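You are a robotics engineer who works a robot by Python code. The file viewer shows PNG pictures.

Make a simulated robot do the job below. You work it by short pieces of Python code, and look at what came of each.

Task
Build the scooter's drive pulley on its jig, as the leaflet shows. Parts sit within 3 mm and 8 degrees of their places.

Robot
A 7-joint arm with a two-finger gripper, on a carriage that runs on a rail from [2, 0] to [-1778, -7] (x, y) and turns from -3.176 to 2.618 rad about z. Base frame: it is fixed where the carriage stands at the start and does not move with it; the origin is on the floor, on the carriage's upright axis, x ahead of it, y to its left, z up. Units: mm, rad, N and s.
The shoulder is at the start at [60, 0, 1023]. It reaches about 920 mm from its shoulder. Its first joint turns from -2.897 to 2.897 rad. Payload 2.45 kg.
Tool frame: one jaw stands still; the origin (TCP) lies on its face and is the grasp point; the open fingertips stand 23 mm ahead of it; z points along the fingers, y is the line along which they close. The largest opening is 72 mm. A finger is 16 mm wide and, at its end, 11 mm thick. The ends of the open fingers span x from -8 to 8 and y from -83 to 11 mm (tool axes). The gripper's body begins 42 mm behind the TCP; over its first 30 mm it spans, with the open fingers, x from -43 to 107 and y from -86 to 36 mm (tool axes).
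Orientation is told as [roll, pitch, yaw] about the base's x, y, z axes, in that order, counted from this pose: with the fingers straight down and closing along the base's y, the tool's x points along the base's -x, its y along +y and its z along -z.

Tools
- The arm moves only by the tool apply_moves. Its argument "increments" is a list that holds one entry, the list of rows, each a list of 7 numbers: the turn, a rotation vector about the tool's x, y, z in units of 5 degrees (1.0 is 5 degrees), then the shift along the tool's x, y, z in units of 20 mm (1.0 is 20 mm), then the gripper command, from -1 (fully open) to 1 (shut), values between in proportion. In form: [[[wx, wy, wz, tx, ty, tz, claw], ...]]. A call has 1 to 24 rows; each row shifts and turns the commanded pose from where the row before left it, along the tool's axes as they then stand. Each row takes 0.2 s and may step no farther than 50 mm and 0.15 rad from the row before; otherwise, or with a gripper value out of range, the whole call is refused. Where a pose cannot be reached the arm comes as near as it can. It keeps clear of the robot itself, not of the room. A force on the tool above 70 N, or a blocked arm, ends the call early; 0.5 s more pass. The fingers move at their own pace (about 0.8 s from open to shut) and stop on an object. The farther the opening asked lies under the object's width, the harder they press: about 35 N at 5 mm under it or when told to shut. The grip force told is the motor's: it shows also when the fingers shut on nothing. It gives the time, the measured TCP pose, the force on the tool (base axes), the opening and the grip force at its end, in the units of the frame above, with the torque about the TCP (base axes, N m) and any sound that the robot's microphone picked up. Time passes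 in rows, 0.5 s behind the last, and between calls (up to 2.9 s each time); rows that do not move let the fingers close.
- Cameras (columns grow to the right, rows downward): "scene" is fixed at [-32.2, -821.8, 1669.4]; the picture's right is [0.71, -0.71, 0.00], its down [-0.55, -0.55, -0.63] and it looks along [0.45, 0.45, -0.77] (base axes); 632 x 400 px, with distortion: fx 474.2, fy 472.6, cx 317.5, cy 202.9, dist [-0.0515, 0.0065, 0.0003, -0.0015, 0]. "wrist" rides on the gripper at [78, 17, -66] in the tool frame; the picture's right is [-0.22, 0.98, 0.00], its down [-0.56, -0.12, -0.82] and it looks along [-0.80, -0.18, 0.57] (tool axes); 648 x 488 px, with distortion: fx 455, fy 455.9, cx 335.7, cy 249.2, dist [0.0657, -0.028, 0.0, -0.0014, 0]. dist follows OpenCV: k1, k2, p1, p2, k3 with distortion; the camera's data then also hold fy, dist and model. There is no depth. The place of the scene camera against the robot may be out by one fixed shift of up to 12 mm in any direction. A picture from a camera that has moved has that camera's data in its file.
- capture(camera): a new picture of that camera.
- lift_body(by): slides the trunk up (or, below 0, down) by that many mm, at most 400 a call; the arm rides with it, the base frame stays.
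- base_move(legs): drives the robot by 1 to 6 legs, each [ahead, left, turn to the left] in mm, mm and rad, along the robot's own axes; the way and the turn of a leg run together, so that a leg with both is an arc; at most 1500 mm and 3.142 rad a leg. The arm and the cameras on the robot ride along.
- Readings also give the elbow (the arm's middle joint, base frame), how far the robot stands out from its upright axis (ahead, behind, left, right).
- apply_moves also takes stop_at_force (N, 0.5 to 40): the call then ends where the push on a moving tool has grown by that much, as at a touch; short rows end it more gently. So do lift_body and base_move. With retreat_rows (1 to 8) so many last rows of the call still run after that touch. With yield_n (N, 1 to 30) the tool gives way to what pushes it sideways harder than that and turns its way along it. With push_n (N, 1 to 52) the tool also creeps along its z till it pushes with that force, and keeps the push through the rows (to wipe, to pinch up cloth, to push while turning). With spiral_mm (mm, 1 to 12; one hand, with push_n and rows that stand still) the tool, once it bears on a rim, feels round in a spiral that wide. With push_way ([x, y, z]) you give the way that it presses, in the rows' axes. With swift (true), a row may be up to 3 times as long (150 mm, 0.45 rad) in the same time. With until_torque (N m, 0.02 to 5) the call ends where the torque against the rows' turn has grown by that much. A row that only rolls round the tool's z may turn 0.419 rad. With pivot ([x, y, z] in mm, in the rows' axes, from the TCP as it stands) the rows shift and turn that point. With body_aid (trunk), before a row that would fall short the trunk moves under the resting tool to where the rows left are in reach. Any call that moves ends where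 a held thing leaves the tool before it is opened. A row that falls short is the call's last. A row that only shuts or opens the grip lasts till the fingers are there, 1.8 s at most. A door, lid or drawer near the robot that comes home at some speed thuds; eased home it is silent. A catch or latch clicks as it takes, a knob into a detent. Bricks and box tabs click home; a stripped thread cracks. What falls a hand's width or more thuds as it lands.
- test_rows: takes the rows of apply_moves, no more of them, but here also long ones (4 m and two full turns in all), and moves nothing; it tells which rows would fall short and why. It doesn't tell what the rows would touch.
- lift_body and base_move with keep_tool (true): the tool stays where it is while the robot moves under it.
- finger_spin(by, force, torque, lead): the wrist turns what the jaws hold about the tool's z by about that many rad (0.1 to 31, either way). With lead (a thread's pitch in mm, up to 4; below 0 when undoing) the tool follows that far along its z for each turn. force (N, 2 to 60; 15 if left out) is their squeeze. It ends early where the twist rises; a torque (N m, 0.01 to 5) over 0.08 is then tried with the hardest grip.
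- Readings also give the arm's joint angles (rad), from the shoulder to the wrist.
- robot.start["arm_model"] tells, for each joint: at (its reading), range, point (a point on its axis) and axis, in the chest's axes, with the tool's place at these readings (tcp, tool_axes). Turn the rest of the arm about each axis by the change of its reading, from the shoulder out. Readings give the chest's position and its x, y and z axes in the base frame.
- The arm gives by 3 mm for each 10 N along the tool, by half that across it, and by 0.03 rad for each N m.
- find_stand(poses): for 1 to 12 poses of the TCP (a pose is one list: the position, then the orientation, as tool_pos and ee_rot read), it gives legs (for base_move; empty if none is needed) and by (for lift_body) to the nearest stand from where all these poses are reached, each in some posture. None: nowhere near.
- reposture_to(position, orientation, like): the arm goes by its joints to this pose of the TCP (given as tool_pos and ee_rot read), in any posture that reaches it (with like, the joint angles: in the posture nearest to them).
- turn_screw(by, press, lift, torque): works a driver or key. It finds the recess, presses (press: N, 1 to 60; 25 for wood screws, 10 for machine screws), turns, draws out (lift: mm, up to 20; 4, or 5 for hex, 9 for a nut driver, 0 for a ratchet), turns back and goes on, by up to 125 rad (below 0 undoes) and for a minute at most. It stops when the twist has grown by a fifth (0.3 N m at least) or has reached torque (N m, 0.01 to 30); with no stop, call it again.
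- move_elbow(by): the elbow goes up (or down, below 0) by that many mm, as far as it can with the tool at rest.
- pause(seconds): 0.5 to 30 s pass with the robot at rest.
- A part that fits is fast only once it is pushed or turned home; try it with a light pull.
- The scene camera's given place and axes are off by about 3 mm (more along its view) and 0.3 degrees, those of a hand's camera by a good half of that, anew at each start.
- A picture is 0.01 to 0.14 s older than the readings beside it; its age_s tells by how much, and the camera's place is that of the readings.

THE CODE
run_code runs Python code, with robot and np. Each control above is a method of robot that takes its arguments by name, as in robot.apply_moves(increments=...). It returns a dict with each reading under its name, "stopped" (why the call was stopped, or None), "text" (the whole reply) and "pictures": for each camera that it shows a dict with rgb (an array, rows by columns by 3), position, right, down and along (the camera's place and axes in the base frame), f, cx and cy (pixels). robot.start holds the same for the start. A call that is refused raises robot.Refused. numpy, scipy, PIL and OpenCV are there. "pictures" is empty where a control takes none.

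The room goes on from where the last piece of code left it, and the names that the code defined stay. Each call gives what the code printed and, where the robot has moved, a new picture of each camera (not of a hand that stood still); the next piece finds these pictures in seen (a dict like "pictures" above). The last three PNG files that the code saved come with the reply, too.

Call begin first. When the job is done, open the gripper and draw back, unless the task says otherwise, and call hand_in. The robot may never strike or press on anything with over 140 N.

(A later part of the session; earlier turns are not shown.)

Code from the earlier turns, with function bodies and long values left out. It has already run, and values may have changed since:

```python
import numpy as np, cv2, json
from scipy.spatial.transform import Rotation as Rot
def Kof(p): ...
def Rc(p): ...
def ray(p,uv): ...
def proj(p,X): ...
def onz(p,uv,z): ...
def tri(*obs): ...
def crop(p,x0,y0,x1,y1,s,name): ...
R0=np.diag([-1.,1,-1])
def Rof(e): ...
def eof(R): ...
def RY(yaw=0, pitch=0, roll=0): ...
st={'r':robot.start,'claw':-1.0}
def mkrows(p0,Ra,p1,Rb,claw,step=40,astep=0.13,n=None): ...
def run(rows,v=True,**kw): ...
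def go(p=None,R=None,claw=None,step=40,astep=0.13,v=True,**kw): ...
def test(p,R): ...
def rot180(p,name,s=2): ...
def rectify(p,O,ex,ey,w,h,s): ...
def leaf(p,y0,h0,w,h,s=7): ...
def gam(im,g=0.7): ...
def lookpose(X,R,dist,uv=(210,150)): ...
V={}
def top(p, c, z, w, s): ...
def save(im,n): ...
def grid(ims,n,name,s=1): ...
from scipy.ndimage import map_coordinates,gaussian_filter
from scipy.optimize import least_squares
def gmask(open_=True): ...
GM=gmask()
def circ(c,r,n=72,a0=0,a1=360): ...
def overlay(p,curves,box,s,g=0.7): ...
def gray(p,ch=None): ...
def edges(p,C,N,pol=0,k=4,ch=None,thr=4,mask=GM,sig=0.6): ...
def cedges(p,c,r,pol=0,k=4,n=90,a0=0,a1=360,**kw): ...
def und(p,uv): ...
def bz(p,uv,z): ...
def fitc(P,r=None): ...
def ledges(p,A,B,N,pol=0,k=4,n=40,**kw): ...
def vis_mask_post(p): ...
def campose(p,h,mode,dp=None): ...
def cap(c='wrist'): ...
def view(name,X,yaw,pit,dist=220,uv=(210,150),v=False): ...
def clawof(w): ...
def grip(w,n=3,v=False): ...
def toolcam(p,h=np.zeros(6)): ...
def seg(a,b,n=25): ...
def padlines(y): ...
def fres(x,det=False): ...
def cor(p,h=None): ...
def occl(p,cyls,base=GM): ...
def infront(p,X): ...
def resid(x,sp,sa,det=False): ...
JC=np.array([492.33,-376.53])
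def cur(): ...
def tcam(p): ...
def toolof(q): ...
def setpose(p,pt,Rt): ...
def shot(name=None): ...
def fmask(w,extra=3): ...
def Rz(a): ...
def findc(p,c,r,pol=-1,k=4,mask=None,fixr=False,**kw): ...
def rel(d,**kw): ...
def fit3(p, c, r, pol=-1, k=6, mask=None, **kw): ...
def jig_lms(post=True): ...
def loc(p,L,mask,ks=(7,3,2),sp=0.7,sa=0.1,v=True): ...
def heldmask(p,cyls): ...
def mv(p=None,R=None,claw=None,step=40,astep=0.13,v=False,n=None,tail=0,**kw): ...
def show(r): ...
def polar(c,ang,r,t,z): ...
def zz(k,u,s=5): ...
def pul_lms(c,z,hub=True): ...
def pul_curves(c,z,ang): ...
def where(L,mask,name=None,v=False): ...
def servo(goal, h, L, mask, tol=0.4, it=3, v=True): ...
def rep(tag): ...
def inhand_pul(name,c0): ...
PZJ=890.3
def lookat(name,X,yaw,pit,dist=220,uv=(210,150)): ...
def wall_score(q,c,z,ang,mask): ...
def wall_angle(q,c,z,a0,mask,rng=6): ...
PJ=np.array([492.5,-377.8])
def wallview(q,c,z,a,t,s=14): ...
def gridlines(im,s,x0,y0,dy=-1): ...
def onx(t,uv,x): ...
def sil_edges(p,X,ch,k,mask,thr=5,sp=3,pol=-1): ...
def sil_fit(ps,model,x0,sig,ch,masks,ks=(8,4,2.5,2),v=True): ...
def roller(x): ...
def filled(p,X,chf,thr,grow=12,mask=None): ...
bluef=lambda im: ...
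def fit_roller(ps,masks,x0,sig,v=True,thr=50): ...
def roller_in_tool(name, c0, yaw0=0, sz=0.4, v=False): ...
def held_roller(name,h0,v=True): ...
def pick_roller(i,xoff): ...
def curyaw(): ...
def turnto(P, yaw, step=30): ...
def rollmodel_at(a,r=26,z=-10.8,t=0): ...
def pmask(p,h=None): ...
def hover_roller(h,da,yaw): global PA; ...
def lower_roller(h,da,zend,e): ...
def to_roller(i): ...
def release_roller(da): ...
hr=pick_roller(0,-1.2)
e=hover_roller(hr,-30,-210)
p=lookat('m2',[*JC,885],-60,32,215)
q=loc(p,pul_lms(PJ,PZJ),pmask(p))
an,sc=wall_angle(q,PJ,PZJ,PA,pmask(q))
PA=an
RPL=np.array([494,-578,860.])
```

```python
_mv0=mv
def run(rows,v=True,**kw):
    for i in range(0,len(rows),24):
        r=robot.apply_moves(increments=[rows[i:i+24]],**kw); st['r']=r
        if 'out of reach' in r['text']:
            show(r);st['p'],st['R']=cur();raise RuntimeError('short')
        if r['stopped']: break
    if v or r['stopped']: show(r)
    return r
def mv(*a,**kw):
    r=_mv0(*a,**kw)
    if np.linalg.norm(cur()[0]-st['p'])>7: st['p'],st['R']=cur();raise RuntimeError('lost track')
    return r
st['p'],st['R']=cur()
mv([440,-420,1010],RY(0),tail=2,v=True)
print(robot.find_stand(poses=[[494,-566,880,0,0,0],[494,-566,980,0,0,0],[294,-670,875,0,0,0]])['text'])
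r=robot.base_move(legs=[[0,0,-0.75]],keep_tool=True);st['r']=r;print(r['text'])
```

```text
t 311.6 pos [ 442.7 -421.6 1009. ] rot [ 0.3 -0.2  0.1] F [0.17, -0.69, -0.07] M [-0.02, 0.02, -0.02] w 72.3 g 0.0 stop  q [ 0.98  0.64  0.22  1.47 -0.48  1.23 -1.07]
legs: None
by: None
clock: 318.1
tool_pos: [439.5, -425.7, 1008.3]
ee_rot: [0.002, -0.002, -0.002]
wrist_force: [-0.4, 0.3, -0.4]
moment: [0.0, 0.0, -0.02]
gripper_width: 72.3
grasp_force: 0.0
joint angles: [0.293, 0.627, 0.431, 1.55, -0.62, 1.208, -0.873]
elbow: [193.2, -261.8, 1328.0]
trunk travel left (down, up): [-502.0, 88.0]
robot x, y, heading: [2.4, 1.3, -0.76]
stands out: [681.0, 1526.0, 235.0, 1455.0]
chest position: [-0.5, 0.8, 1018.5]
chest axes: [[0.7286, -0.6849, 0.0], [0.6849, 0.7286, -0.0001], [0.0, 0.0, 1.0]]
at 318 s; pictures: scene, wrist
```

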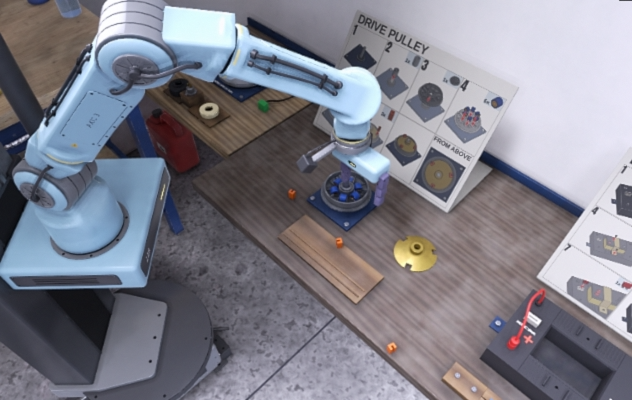

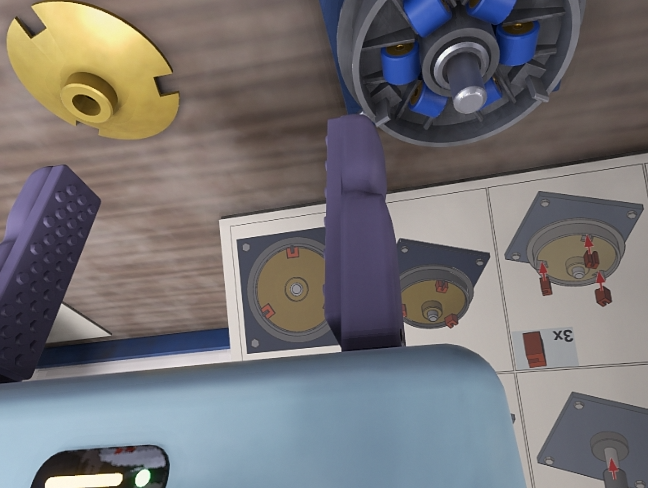

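```python
p=shot('m3');print('cam-read',toolof(cor(p))[0]-p['tp']);q=loc(p,pul_lms(PJ,PZJ),pmask(p));st['p'],st['R']=toolof(q);print(st['p'],np.degrees(eof(st['R'])))
def test(p,R):
    r=robot.test_rows(increments=[mkrows(st['p'],st['R'],p,R,st['claw'],n=12)]); print(np.round(p),r['text'])
for P,y in [([494,-566,880],0),([494,-566,990],0),([294,-670,875],0),([294,-670,960],0)]: test(P,RY(y))
for yaw,pit,d,uv in [(0,10,200,(210,130)),(0,0,215,(210,110)),(60,10,200,(210,130)),(-50,0,215,(210,110)),(120,20,200,(210,130))]:
    R=RY(yaw,pit);test(lookpose(RPL,R,d,uv),R)
```

```text
cam-read [-1.45  2.87  3.4 ]
   c 81 -0.01 0.05;   c 72 -0.01 0.05;   c 32 -0.0 0.03;
   corr [-0.49  0.15  0.66  0.02 -0.01  0.01]
[ 439.94 -424.28 1009.39] [ 0.15 -0.23 -0.06]
[ 494 -566  880] every row is in reach
[ 494 -566  990] every row is in reach
[ 294 -670  875] every row is in reach
[ 294 -670  960] every row is in reach
[ 476. -517.  946.] every row is in reach
[ 459. -513.  958.] every row is in reach
[ 432. -563.  946.] every row is in reach
[ 521. -510.  958.] every row is in reach
[ 443. -611.  948.] every row is in reach
at 318 s; pictures: scene, wrist
```

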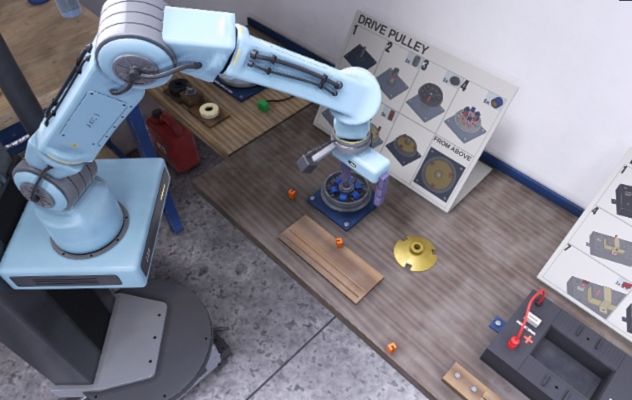

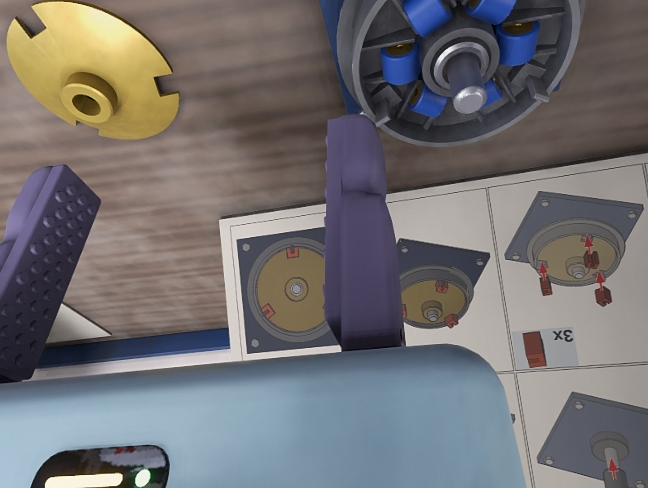

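```python
mv([440,-424,1009],RY(0))
p1=lookat('q0',RPL,0,10,200,(210,130));p2=lookat('q1',RPL,-50,0,215,(210,110));p3=lookat('q2',RPL,60,10,200,(210,130));p4=lookat('q3',RPL,120,20,200,(210,130));show(st['r'])
grid([cv2.resize(V[k]['rgb'][10:250,90:340],None,fx=3,fy=3,interpolation=cv2.INTER_CUBIC) for k in ('q0','q1','q2','q3')],2,'b.png')
```

```text
t 327.5 pos [ 444.  -609.8  947.6] rot [  0.1  20.2 120.2] F [0.28, 0.02, 0.26] M [0.01, -0.01, 0.01] w 72.3 g 0.1 stop  q [ 0.53  0.96  0.68  1.23 -1.08  0.98 -2.82]
at 328 s; pictures: scene, wrist, b.png
```

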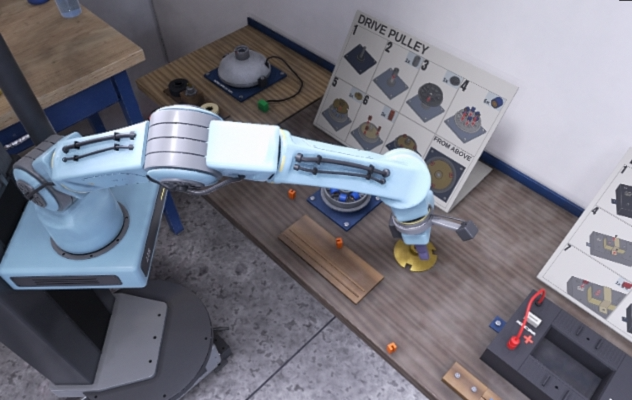

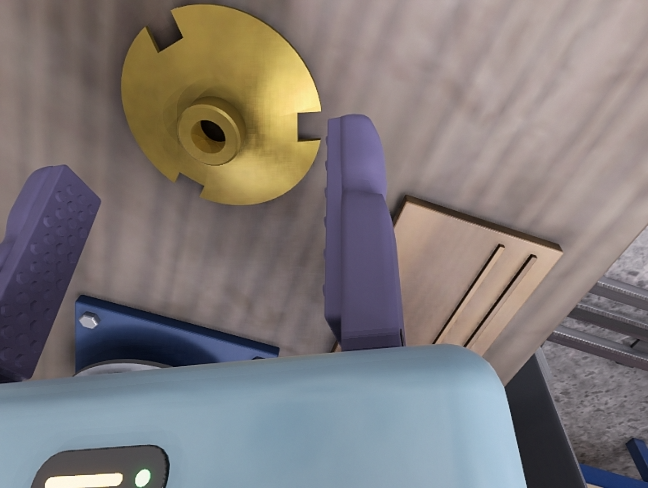

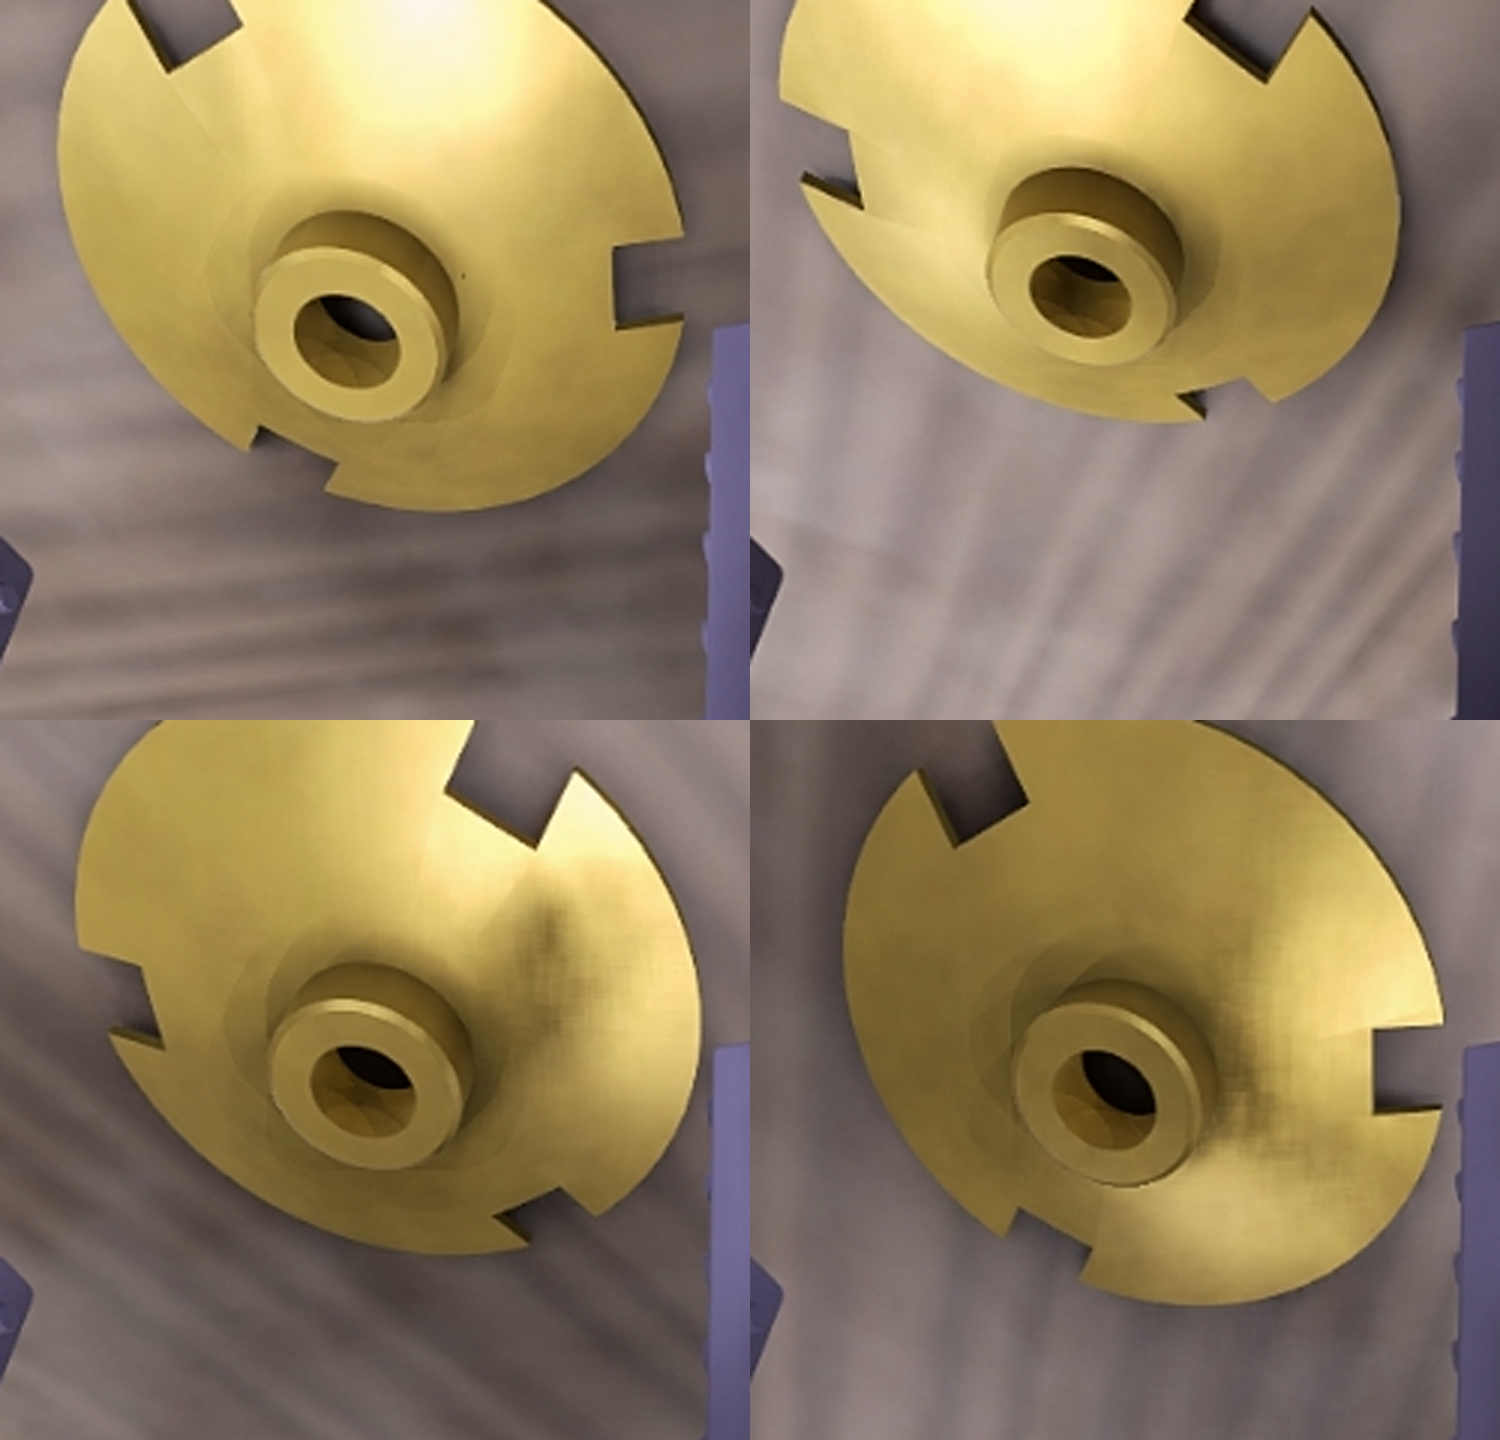

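```python
pts={'q0':[('h',347,341),('Ai+',613,247),('Ao+',683,236),('Ai-',617,329),('Ao-',682,321),('Bi+',168,72),('Bi-',243,24),('Ci+',337,462),('Co+',324,491),('Ci-',259,427),('Co-',249,453)],
'q1':[('h',330,296),('Ai-',516,83),('Ao-',561,14),('Ai+',434,20),('Bo-',30,100),('Bi-',98,130),('Bi+',113,208),('Bo+',51,183),('Ci-',427,396),('Co-',454,420),('Ci+',497,378),('Co+',524,402)],
'q2':[('h',363,372),('Bi-',536,129),('Bo-',576,52),('Bi+',445,73),('Co-',80,226),('Ci-',141,247),('Ci+',165,330),('Co+',108,314),('Ai-',494,496),('Ao-',529,525),('Ai+',560,468),('Ao+',597,497)],
'q3':[('h',354,379),('Bi+',623,309),('Bo+',694,304),('Bi-',625,394),('Bo-',691,389),('Ci+',206,128),('Co+',168,52),('Ci-',279,82),('Ao-',255,519),('Ai-',266,487),('Ai+',341,528),('Ao+',328,561)]}
def rp_pt(x,n):
    cx,cy,a,zh,ri,zi,ro,zo,hw,hwo=x[:10]
    if n=='h':return np.array([cx,cy,zh])
    a=a+120*'ABC'.index(n[0]);s=1 if n[2]=='+' else -1
    return polar([cx,cy],a,ri,s*hw,zi) if n[1]=='i' else polar([cx,cy],a,ro,s*hwo,zo)
def f(x):
    out=[]
    for i,(k,l) in enumerate(pts.items()):
        X=np.array([rp_pt(x,n) for n,_,_ in l])+x[10+3*i:13+3*i];U=(np.array([(u,v) for _,u,v in l])+.5)/3-.5+[90,10]
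        out.append((proj(V[k],X)-U).ravel()/0.5)
    return np.concatenate(out+[x[10:]/0.7])
o=least_squares(f,np.r_[494,-578,60,862,33,846,44,842,7,7,np.zeros(12)]);print(o.x,o.fun.std());RX=o.x[:10].copy()
for i,k in enumerate(pts):
    p=V[k];c=np.array([RX[0],RX[1],RX[3]])+o.x[10+3*i:13+3*i];print(k,findc(p,c,7.3,1,3,ch=[1,1,-0.5]),findc(p,c*[1,1,0]+[0,0,RX[7]],44.5,-1,3,ch=[1,1,-2],n=120))
def ramp_curves(x,M=None):
    cx,cy,a,zh,ri,zi,ro,zo,hw,hwo=x[:10];C=[circ([cx,cy,zh],7.4),circ([cx,cy,zh-0.7],13),circ([cx,cy,zo],np.hypot(ro,hwo),120)];N=[]
    for n in 'ABC': N+=[seg(rp_pt(x,n+'o-'),rp_pt(x,n+'i-'),8),seg(rp_pt(x,n+'i-'),rp_pt(x,n+'i+'),8),seg(rp_pt(x,n+'i+'),rp_pt(x,n+'o+'),8)]
    return [np.vstack(C),np.vstack(N),circ([cx,cy,zh-10],13)]
x=RX.copy();x[:2]+=o.x[13:15];x[[3,5,7]]+=o.x[15]
save(overlay(V['q1'],ramp_curves(x),(90,0,340,200),6),'a.png')
```

```text
[ 491.55 -576.25   75.65  864.12   34.19  846.03   43.85  842.04    6.38
    6.61   -0.51   -0.57   -0.41   -0.26    0.48   -0.17    0.14   -0.32
    0.48    0.62    0.42    0.1 ] 0.6384690820246193
q0 (array([ 491.21, -577.05,  863.7 ]), np.float64(7.026917035870246), np.float64(0.025950500417448286), 90) (array([ 490.73, -576.7 ,  842.04]), np.float64(44.31562471357298), np.float64(0.06773052495766763), 87)
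q1 (array([ 491.18, -576.1 ,  863.94]), np.float64(7.02659652396542), np.float64(0.041944081298542546), 90) (array([ 491.14, -575.66,  842.04]), np.float64(44.341229157139445), np.float64(0.07364752457686308), 79)
q2 (array([ 491.95, -576.6 ,  864.6 ]), np.float64(7.025698027288832), np.float64(0.047653716694532555), 90) (array([ 491.87, -576.6 ,  842.04]), np.float64(44.621020437306655), np.float64(0.1168973368285009), 83)
q3 (array([ 492.38, -575.65,  864.22]), np.float64(7.044837207352665), np.float64(0.041349931660445094), 90) (array([ 492.27, -575.89,  842.04]), np.float64(44.53683040255731), np.float64(0.06377088591883506), 101)
at 328 s; pictures: a.png
```

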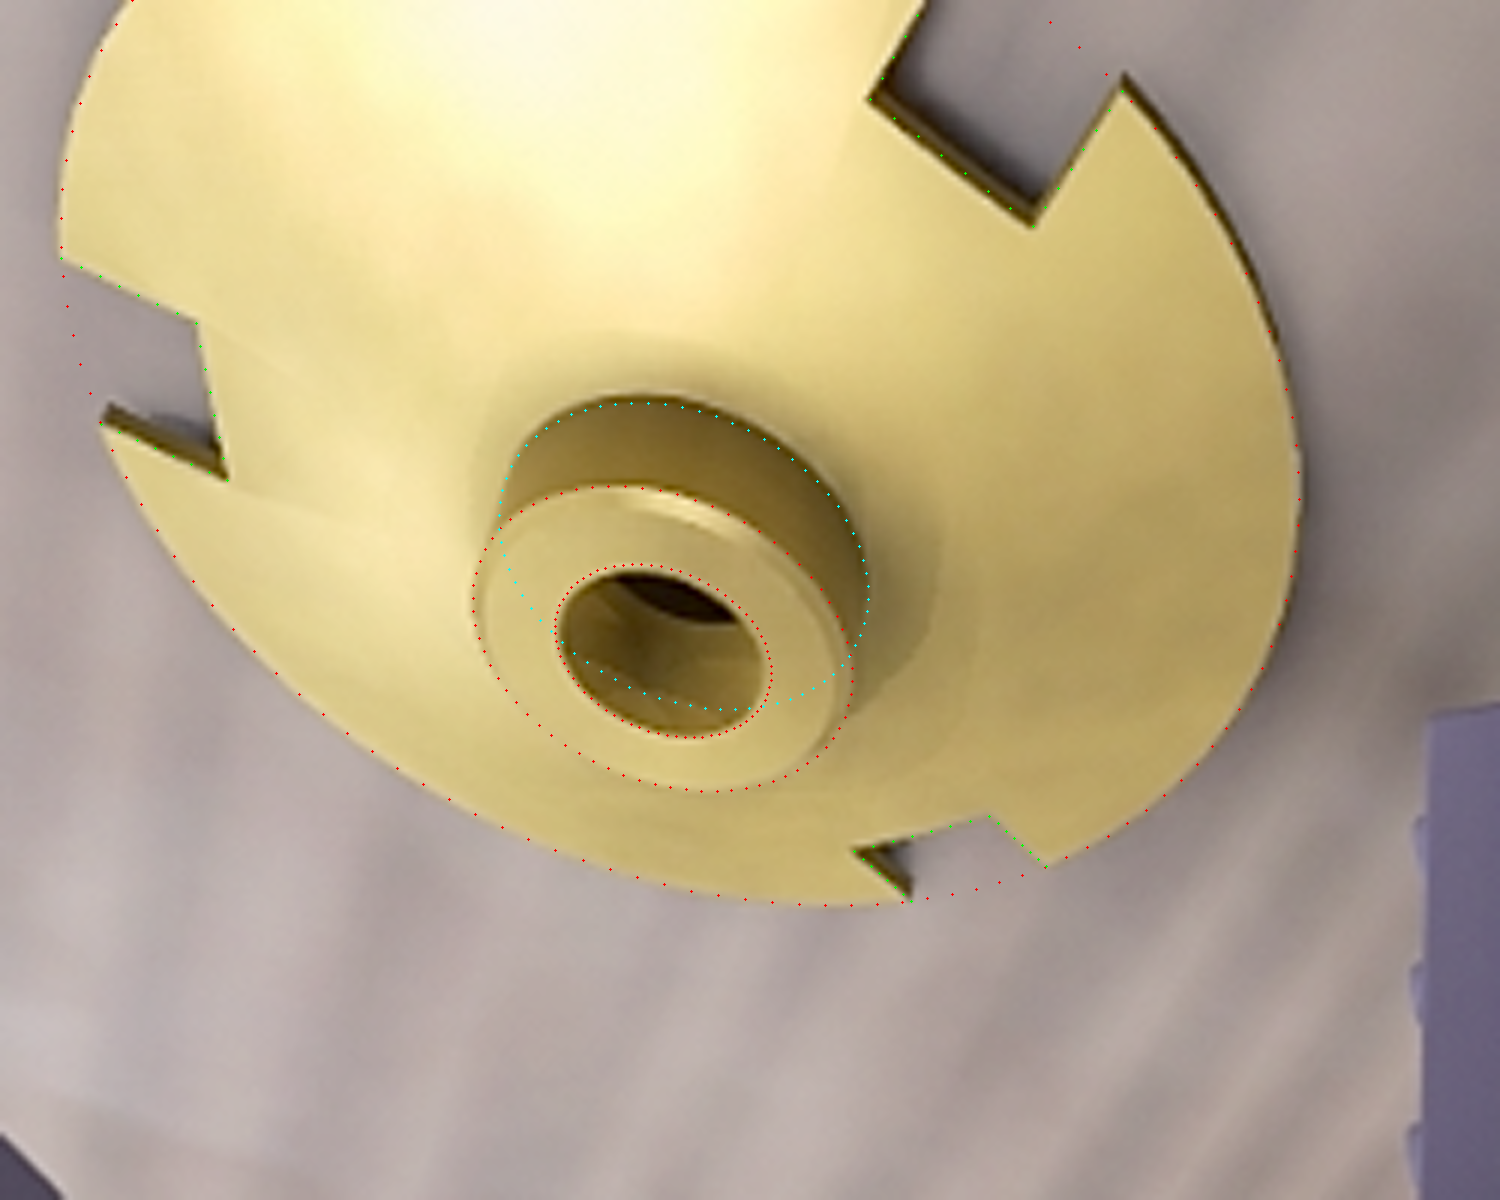

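```python
def edge_fit(p,model,x0,sig,ch,mask,ks=(6,3,2),thr=8,v=True,sg=0.4):
    # model(x)-> P (n,3), T (n,3) tangent, N (n,3) outward normal, silhouette_only flag (n)
    x0=np.array(x0,float);x=x0.copy();sig=np.array(sig,float);g=gaussian_filter(gray(p,ch) if not callable(ch) else ch(p['rgb'].astype(float)),0.6)
    for k in ks:
        P,T,N,S=model(x);uv=proj(p,P);ut=proj(p,P+0.2*T)-uv;un=proj(p,P+0.2*N)-uv
        n=np.c_[ut[:,1],-ut[:,0]];n/=np.linalg.norm(n,axis=1)[:,None];n*=np.sign((n*un).sum(1))[:,None]
        view=p['position']-P;view/=np.linalg.norm(view,axis=1)[:,None];ts=np.arange(-k,k+.01,0.1);I=[];U=[]
        for i,(u,m) in enumerate(zip(uv,n)):
            if S[i] and view[i]@N[i]>0.03:continue
            if not(k+1<u[0]<g.shape[1]-k-2 and k+1<u[1]<g.shape[0]-k-2) or mask[int(u[1]),int(u[0])]:continue
            Pp=u+ts[:,None]*m;d=-(map_coordinates(g,[Pp[:,1]+.5*m[1],Pp[:,0]+.5*m[0]],order=1)-map_coordinates(g,[Pp[:,1]-.5*m[1],Pp[:,0]-.5*m[0]],order=1));j=d.argmax()
            if d[j]<thr or j<3 or j>len(ts)-4:continue
            lo=max(0,j-8);hi=min(len(ts),j+9);w=np.clip(d[lo:hi]-0.6*d[j],0,None);U.append(u+m*(w@ts[lo:hi])/w.sum());I.append(i)
        U=np.array(U);f=lambda x:np.r_[((U-proj(p,model(x)[0][I]))*n[I]).sum(1)/sg,(x-x0)/sig]
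        o=least_squares(f,x,loss='cauchy',x_scale=np.minimum(sig,1));x=o.x
    if v:print('  fit',x,'n',len(I),'med px',(np.median(abs(o.fun))*sg).round(2))
    return x
def ramp_local():
    P=[];T=[];N=[];S=[]
    for a in np.arange(0,360,6.):
        u=Rz(a)[:,0];P.append(7.03*u);T.append(Rz(a)[:,1]);N.append(-u);S.append(False)
    for a in np.arange(0,360,3.):
        if abs((a+60)%120-60)<11:continue
        u=Rz(a)[:,0];P.append(44.4*u+[0,0,-22.08]);T.append(Rz(a)[:,1]);N.append(u);S.append(True)
    for a in (0,120,240):
        for s in(-1,1):
            A=np.array([34.19,s*6.5,-18.09]);B=np.array([43.85,s*6.5,-22.08])
            for t in np.linspace(.12,.88,12):P.append(Rz(a)@(A+(B-A)*t));T.append(Rz(a)@(B-A)/10.4);N.append(Rz(a)@[0,-s,0]);S.append(True)
    return np.array(P),np.array(T),np.array(N),np.array(S)
RL=ramp_local()
def ramp_model(x):
    M=Rot.from_rotvec(np.radians([x[4],x[5],0])).as_matrix()@Rz(x[3]);return RL[0]@M.T+x[:3],RL[1]@M.T,RL[2]@M.T,RL[3]
def fit_ramp(p,x0,sig,extra=None,v=True):
    c=np.array(x0[:3]);m=fmask(p['w'],2)
    if extra is not None:m=m|extra
    return edge_fit(p,ramp_model,x0,sig,[1,1,-1.6],m,v=v)
RC=np.array([491.6,-576.3,864.1]);RA=75.65
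mv(st['p']+[0,0,20]);grip(35);st['yaw']=120.;mv(st['p'],RY(120))
ypick=RA-(PA-120);R=RY(ypick);want=np.array([0,-14.5,14.0])
turnto(RC+[0,0,60]-R@want,ypick);mv(RC+[0,0,14]-R@want,step=15,tail=1)
def ramp_in_tool(v=True):
    p=shot('rq');pt,Rt=toolof(p);x=fit_ramp(p,[*RC,RA,0,0],[2,2,0.8,1,.15,.15],v=v);return Rt.T@(x[:3]-pt),x,p
for it in range(3):
    h,x,p=ramp_in_tool();e=h-(want+[0,0,14]);print('  hover err',e)
    if np.hypot(*e[:2])<0.7 or it==2:break
    rel(R@e*0.8,tail=1)
save(overlay(p,[ramp_model(x)[0]],(100,0,470,230),4),'a.png')
```

```text
t 330.5 pos [ 441.4 -609.5  967.3] rot [  0.2  10.3 120. ] F [0.8, -0.3, -0.4] M [-0.01, -0.04, -0.02] w 34.8 g 0.1 stop  q [ 0.62  1.16  1.15  1.02 -1.56  1.56 -3.01]
   >> out of reach, approached as far as the arm can: row 2 (row 2: joint 7 at its end (1 is at the shoulder); short by 0.0 mm and 0.052 rad)
Traceback (most recent call last):
  File "code56", line 39, in <module>
    mv(st['p']+[0,0,20]);grip(35);st['yaw']=120.;mv(st['p'],RY(120))
                                                 ~~^^^^^^^^^^^^^^^^^
  File "code52", line 12, in mv
    r=_mv0(*a,**kw)
  File "code26", line 7, in mv
    r=run(rows,v=v,**kw);pm,Rm=cur()
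  File "code52", line 7, in run
    show(r);st['p'],st['R']=cur();raise RuntimeError('short')
                                  ^^^^^^^^^^^^^^^^^^^^^^^^^^^
RuntimeError: short
at 330 s; pictures: scene, wrist
```

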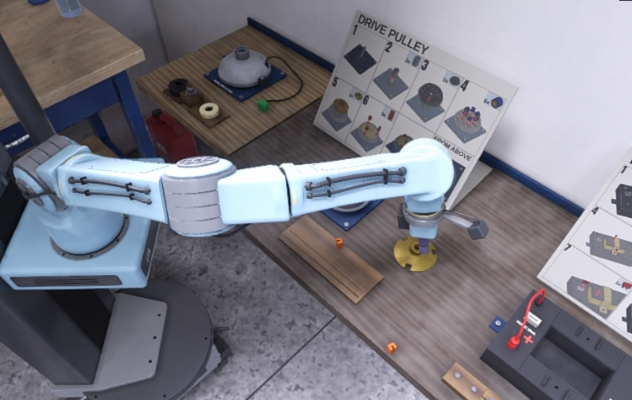

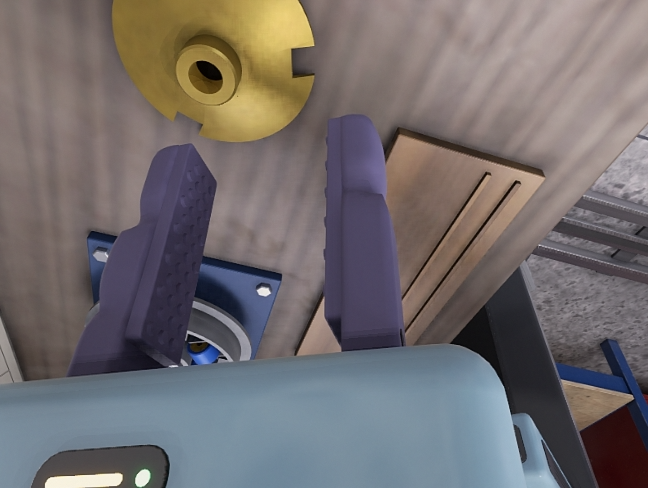

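```python
ypick=RA-(PA-120);R=RY(ypick);want=np.array([0,-14.5,14.0])
mv([450,-560,970],RY(40));st['yaw']=40.
def elbow_up():
    r=robot.move_elbow(by=150);st['r']=r;print('elbow',r['elbow'],np.round(r['joint angles'],2),cur()[0]-st['p'])
elbow_up()
turnto(RC+[0,0,60]-R@want,ypick);mv(RC+[0,0,14]-R@want,step=15,tail=1,v=True)
def ramp_in_tool(v=True):
    p=shot('rq');pt,Rt=toolof(p);x=fit_ramp(p,[*RC,RA,0,0],[2,2,0.8,1,.15,.15],v=v);return Rt.T@(x[:3]-pt),x,p
for it in range(3):
    h,x,p=ramp_in_tool();e=h-(want+[0,0,14]);print('  hover err',e)
    if np.hypot(*e[:2])<0.7 or it==2:break
    rel(R@e*0.8,tail=1)
save(overlay(p,[ramp_model(x)[0]],(100,0,470,230),4),'a.png')
```

```text
elbow [216.3, -346.6, 1223.7] [ 0.35  0.96  0.46  1.02 -0.81  1.47 -1.82] [ 1.1 -0.8  0.7]
t 337.4 pos [ 488.  -562.7  891.8] rot [ 0.2 -0.2 18.4] F [-0.4, 0.3, -0.3] M [-0.01, 0.02, 0.03] w 34.8 g 0.0 stop  q [ 0.26  1.11  0.37  0.92 -0.75  1.38 -1.41]
  fit [ 491.07 -575.78  864.57   76.1     0.04    0.23] n 108 med px 0.1
  hover err [ 1.76  0.35 -1.74]
  fit [ 491.2  -576.51  864.61   76.04    0.02    0.2 ] n 106 med px 0.11
  hover err [ 0.25 -0.3   0.12]
at 338 s; pictures: scene, wrist, a.png
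```

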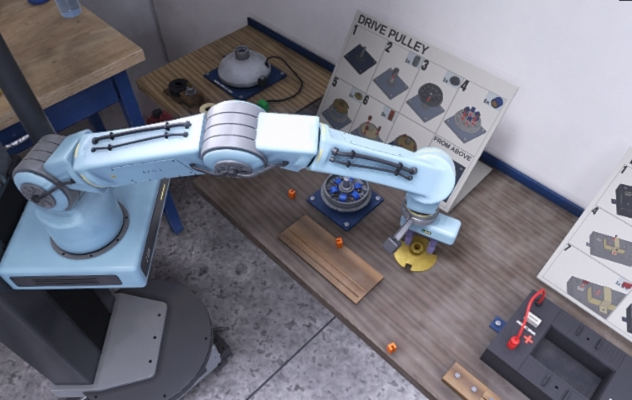

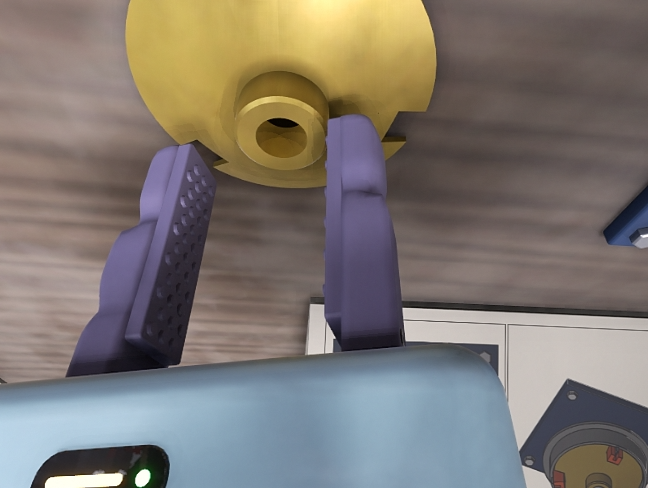

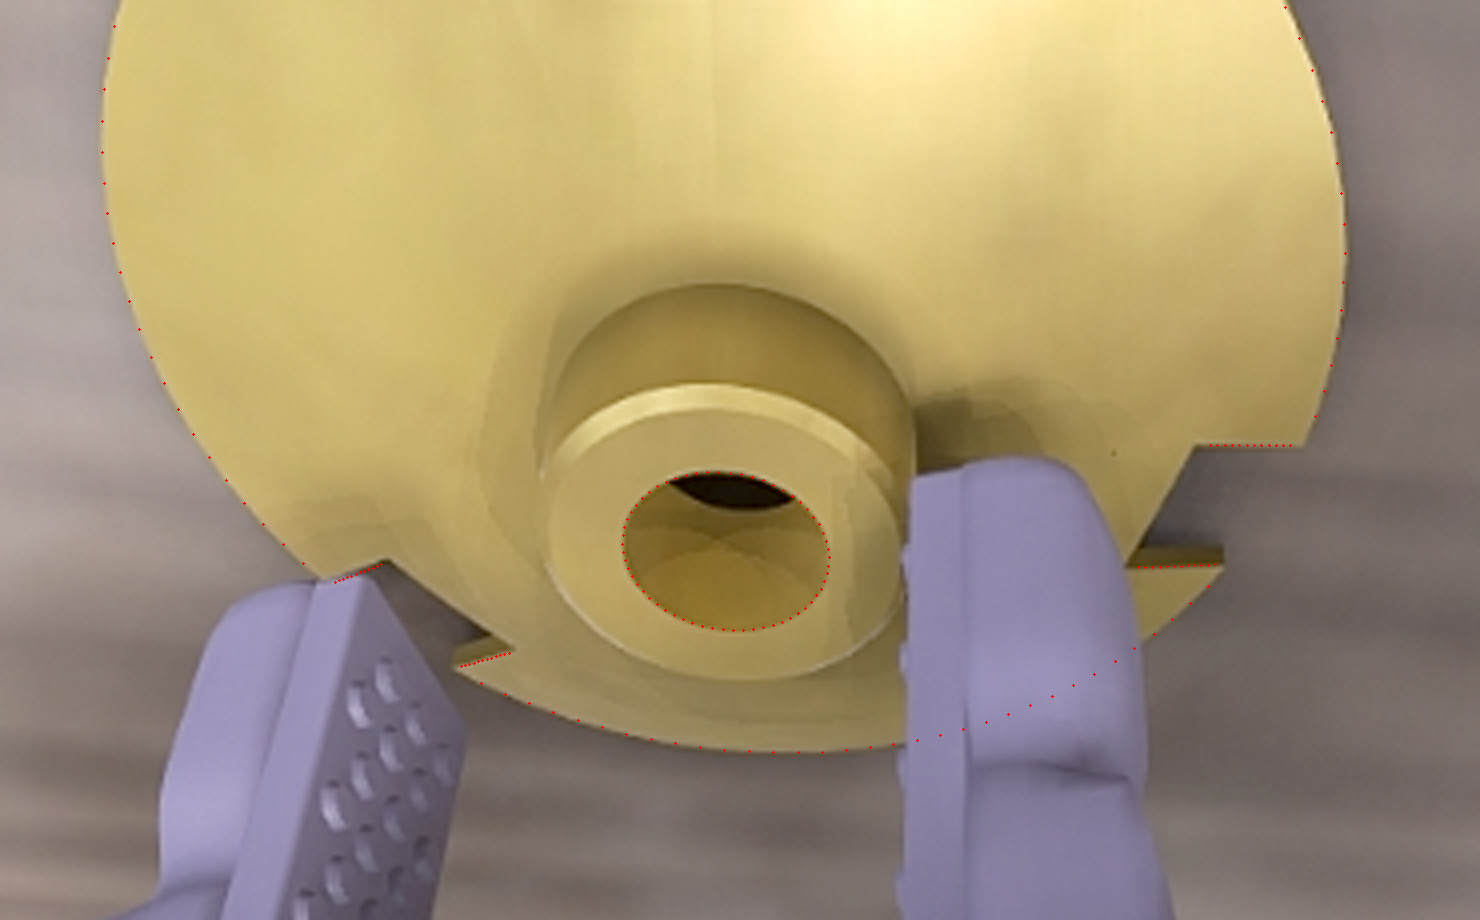

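```python
RC=np.array([491.2,-576.2,864.4]);RA=76.0
ypick=RA-(PA-120)-60;R=RY(ypick);off=st['p']-(RC+[0,0,14]-st['R']@want)
rel([0,0,10]);turnto(RC+[0,0,24]-R@want+off,ypick);rel([0,0,-10],tail=1,v=True)
for it in range(3):
    h,x,p=ramp_in_tool();e=h-(want+[0,0,14]);print('  hover err',e)
    if np.hypot(*e[:2])<0.7 or it==2:break
    rel(R@e*0.8,tail=1)
r=rel(R@(h-want)*[.6,.6,1],step=3,stop_at_force=4,tail=1);assert not r['stopped']
want2=np.array([0,-14.2,14.2])
for it in range(3):
    h,x,p=ramp_in_tool();e=h-want2;print('  down err',e)
    if (abs(e[0])<0.8 and abs(e[1])<0.6 and abs(e[2])<0.9) or it==2:break
    rel(R@e*0.8,tail=1)
grip(29.5,n=2);grip(0,n=5,v=True)
def held_ramp(name,x0,v=True):
    # fit in a frame with z up that is tied to the tool (tool axes with x and z flipped)
    p=shot(name);t=setpose(p,np.zeros(3),R0);return fit_ramp(t,x0,[2,1,2,2,1,1],v=v),t
xr,t=held_ramp('rh0',[*(R0@h),RA-ypick,0,0])
rel([0,0,6],step=3);rel([0,0,25],step=12,tail=3,v=True)
xr,t=held_ramp('rh1',xr)
save(overlay(t,[ramp_model(xr)[0]],(100,0,470,260),4),'a.png')
```

```text
t 341.5 pos [ 502.7 -565.2  893.1] rot [  0.    0.1 -41.5] F [0.0, 0.6, 0.3] M [-0.03, 0.0, 0.01] w 34.8 g 0.0 stop  q [ 0.16  1.13  0.17  0.83 -0.57  1.42 -0.46]
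  fit [ 491.65 -576.39  864.78   75.32    0.21    0.11] n 119 med px 0.11
  hover err [ 0.65 -0.5   0.74]
  fit [ 491.31 -576.39  865.22   75.23    0.15    0.1 ] n 119 med px 0.13
  hover err [0.73 0.51 0.65]
  fit [ 491.41 -576.64  864.21   75.19    0.24    0.15] n 121 med px 0.13
  hover err [-0.38  0.58  0.72]
  fit [ 491.97 -577.15  864.07   75.35    0.14    0.1 ] n 123 med px 0.19
  down err [-0.05 -0.92 -0.71]
  fit [ 491.2  -577.03  864.12   75.82    0.15    0.09] n 121 med px 0.14
  down err [-0.21 -0.03  0.31]
t 346.7 pos [ 499.9 -566.2  878.7] rot [  0.    0.1 -41.5] F [-0.28, -0.25, -0.15] M [0.02, -0.05, -0.02] w 24.8 g 34.9 stop  q [ 0.17  1.14  0.18  0.85 -0.56  1.38 -0.44]
  fit [  0.16 -13.05 -14.49 117.01   0.05   0.2 ] n 116 med px 0.14
t 348.7 pos [ 498.4 -564.7  909. ] rot [  0.    0.1 -41.5] F [-0.24, 0.01, -1.17] M [0.02, -0.02, 0.0] w 24.8 g 35.1 stop  q [ 0.16  1.1   0.17  0.83 -0.57  1.44 -0.48]
  fit [  0.16 -13.04 -14.46 117.     0.05   0.21] n 124 med px 0.17
at 349 s; pictures: scene, wrist, a.png
```

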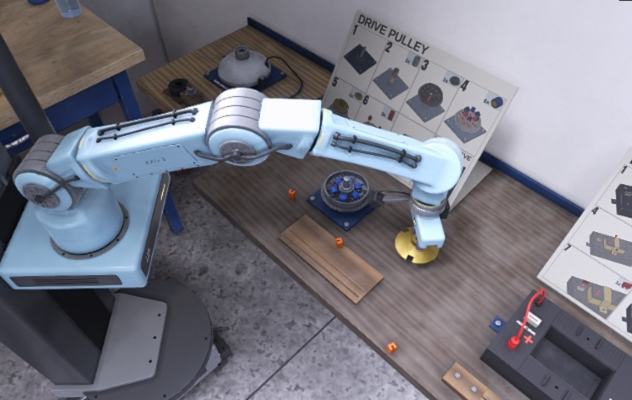

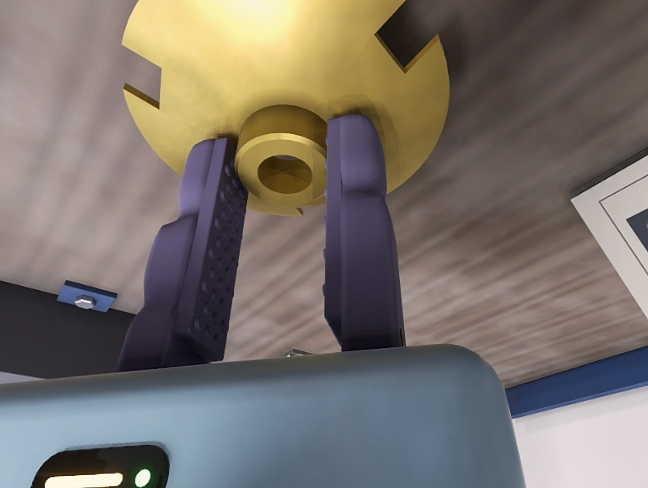

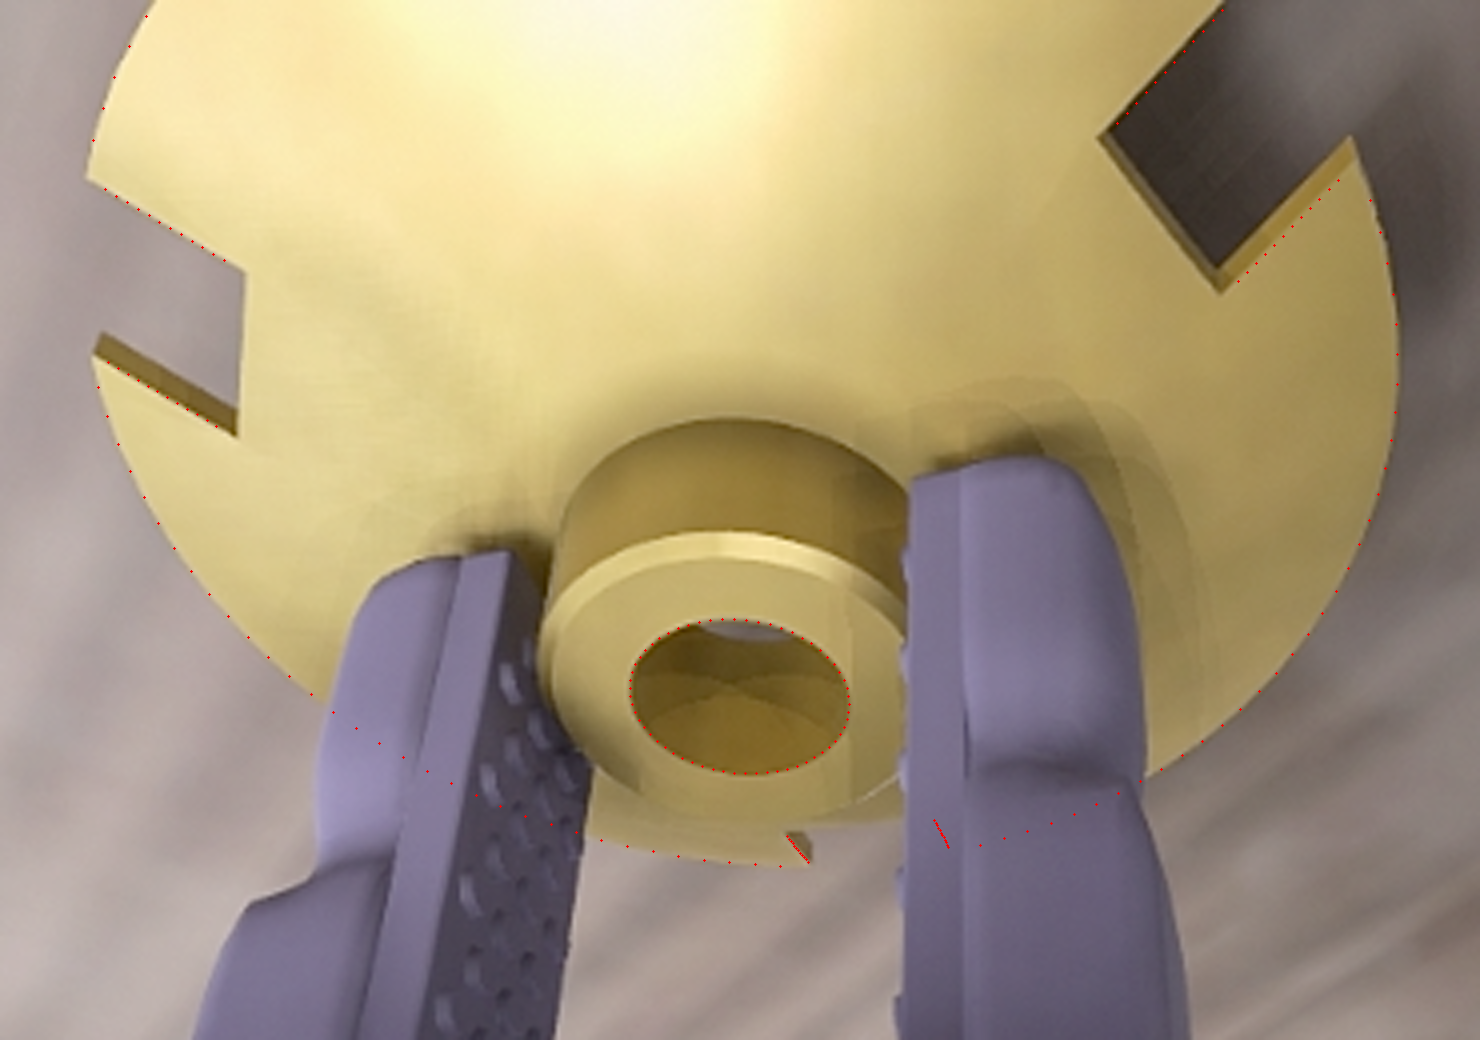

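```python
hq=R0.T@xr[:3];yplace=PA-120-xr[3];R=RY(yplace);print(hq,yplace)
rel([0,0,75],step=20)
turnto(np.array([*JC,965])-R@hq,yplace,step=20);mv(np.array([*JC,938])-R@hq,step=12,tail=2,v=True)
def rmask(p):
    m=fmask(p['w']);t=setpose(p,np.zeros(3),R0);P=ramp_model(xr)[0];P=np.vstack([P,P-[0,0,2.5]])
    cv2.fillConvexPoly(m,cv2.convexHull(proj(t,P).astype('i4')),1);return cv2.dilate(m,np.ones((7,7),'u1'))
p=shot('s0');q=loc(p,pul_lms(PJ,PZJ,False),rmask(p));pt,Rt=toolof(q);print('raw',toolof(p)[0]+toolof(p)[1]@hq,'pulley-based',pt+Rt@hq,'JC',JC)
qj=loc(p,jig_lms(False),rmask(p)|occl(p,[(JC,58,862,872),(JC,50,872,891)],GM*0));print('jig-based',toolof(qj)[0]+toolof(qj)[1]@hq)
save(overlay(q,pul_curves(PJ,PZJ,PA),(60,0,520,260),3),'a.png')
```

```text
[ -0.16 -13.04  14.46] -59.60104076509175
t 353.4 pos [ 503.3 -370.3  951. ] rot [  0.3   0.  -59.4] F [0.54, -0.19, -1.75] M [-0.02, -0.04, -0.02] w 24.8 g 35.1 stop  q [-0.02  0.7   0.17  1.55 -0.42  1.05  0.23]
   c 4 0.06 0.06;   c 6 -0.02 0.06;
   corr [ 0.84 -1.12 -0.07 -0.01 -0.01  0.  ]
raw [ 492.67 -377.43  936.59] pulley-based [ 493.51 -378.56  936.52] JC [ 492.33 -376.53]

   corr [0. 0. 0. 0. 0. 0.]
jig-based [ 492.67 -377.44  936.59]
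at 353 s; pictures: scene, wrist, a.png
```

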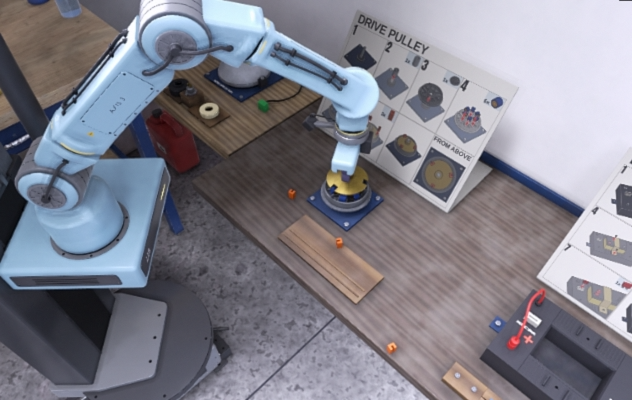

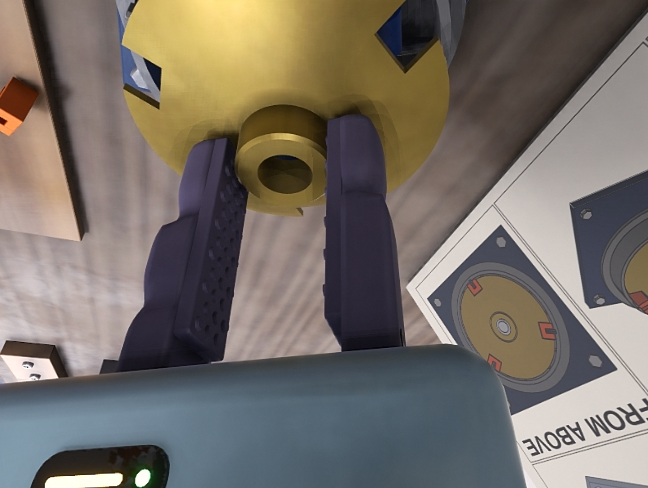

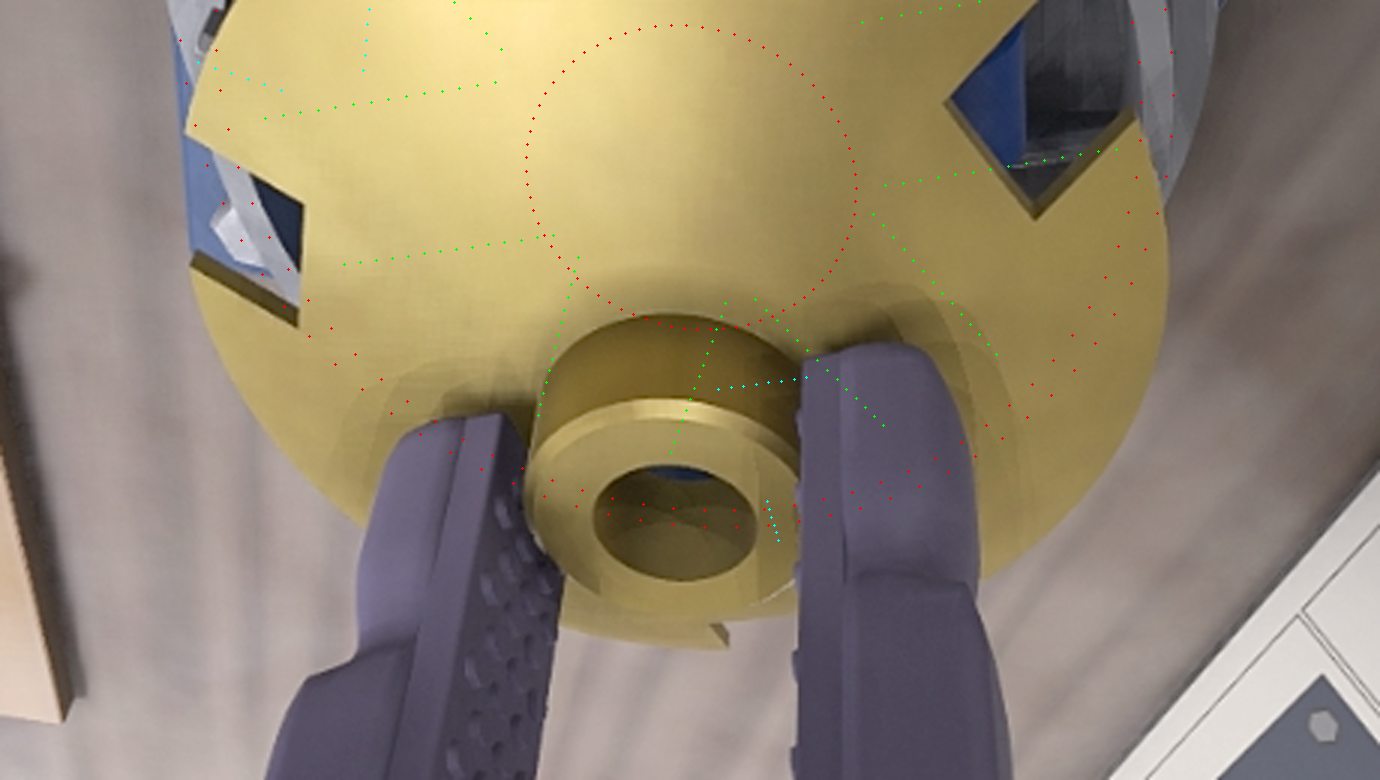

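```python
def ramp_poly(x,dz=0):
    P=[]
    for a in (0,120,240):
        P+=[Rz(a)@np.array(v) for v in([43.85,-6.6,-22.08],[34.19,-6.6,-18.09],[34.19,6.6,-18.09],[43.85,6.6,-22.08])]
        P+=[44.4*Rz(a+b)[:,0]+[0,0,-22.08] for b in np.arange(10,111,4.)]
    return (np.array(P)+[0,0,dz])@Rz(x[3]).T+x[:3]
def rmask(p):
    m=fmask(p['w'],1);t=setpose(p,np.zeros(3),R0)
    for dz in (0,-2.2):cv2.fillPoly(m,[proj(t,ramp_poly(xr,dz)).astype('i4')],1)
    cv2.fillConvexPoly(m,cv2.convexHull(proj(t,circ(xr[:3],13)).astype('i4')),1)
    return cv2.dilate(m,np.ones((7,7),'u1'))
def rim_lms():
    L=pul_lms(PJ,PZJ,False)
    for l in L:l['n']=360;l['sg']=0.4
    return L
q=loc(p,rim_lms(),rmask(p),ks=(5,3,2));pt,Rt=toolof(q);print('pulley-based',pt+Rt@hq)
save(overlay(q,[circ([*PJ,PZJ],45.81,240),circ([*PJ,PZJ],48.88,240)],(90,0,490,130),4),'a.png')
# where is the post relative to the pulley (from the earlier close views)?
for k in ('m2','m3'):
    qq=loc(V[k],pul_lms(PJ,PZJ),pmask(V[k]),v=False);print(k,findc(qq,[*JC,916.15],6.56,k=5))
```

```text
c 21 0.03 0.04;   c 26 -0.03 0.05;
   corr [ 0.35 -0.56  1.19 -0.01 -0.01  0.  ]
pulley-based [ 493.02 -378.    937.78]
m2 (array([ 492.22, -377.42,  916.15]), np.float64(6.145740305826907), np.float64(0.14059920178071028), 71)
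m3 (array([ 491.89, -377.54,  916.15]), np.float64(6.730168758535229), np.float64(0.11222243181681613), 89)
at 353 s; pictures: a.png
```

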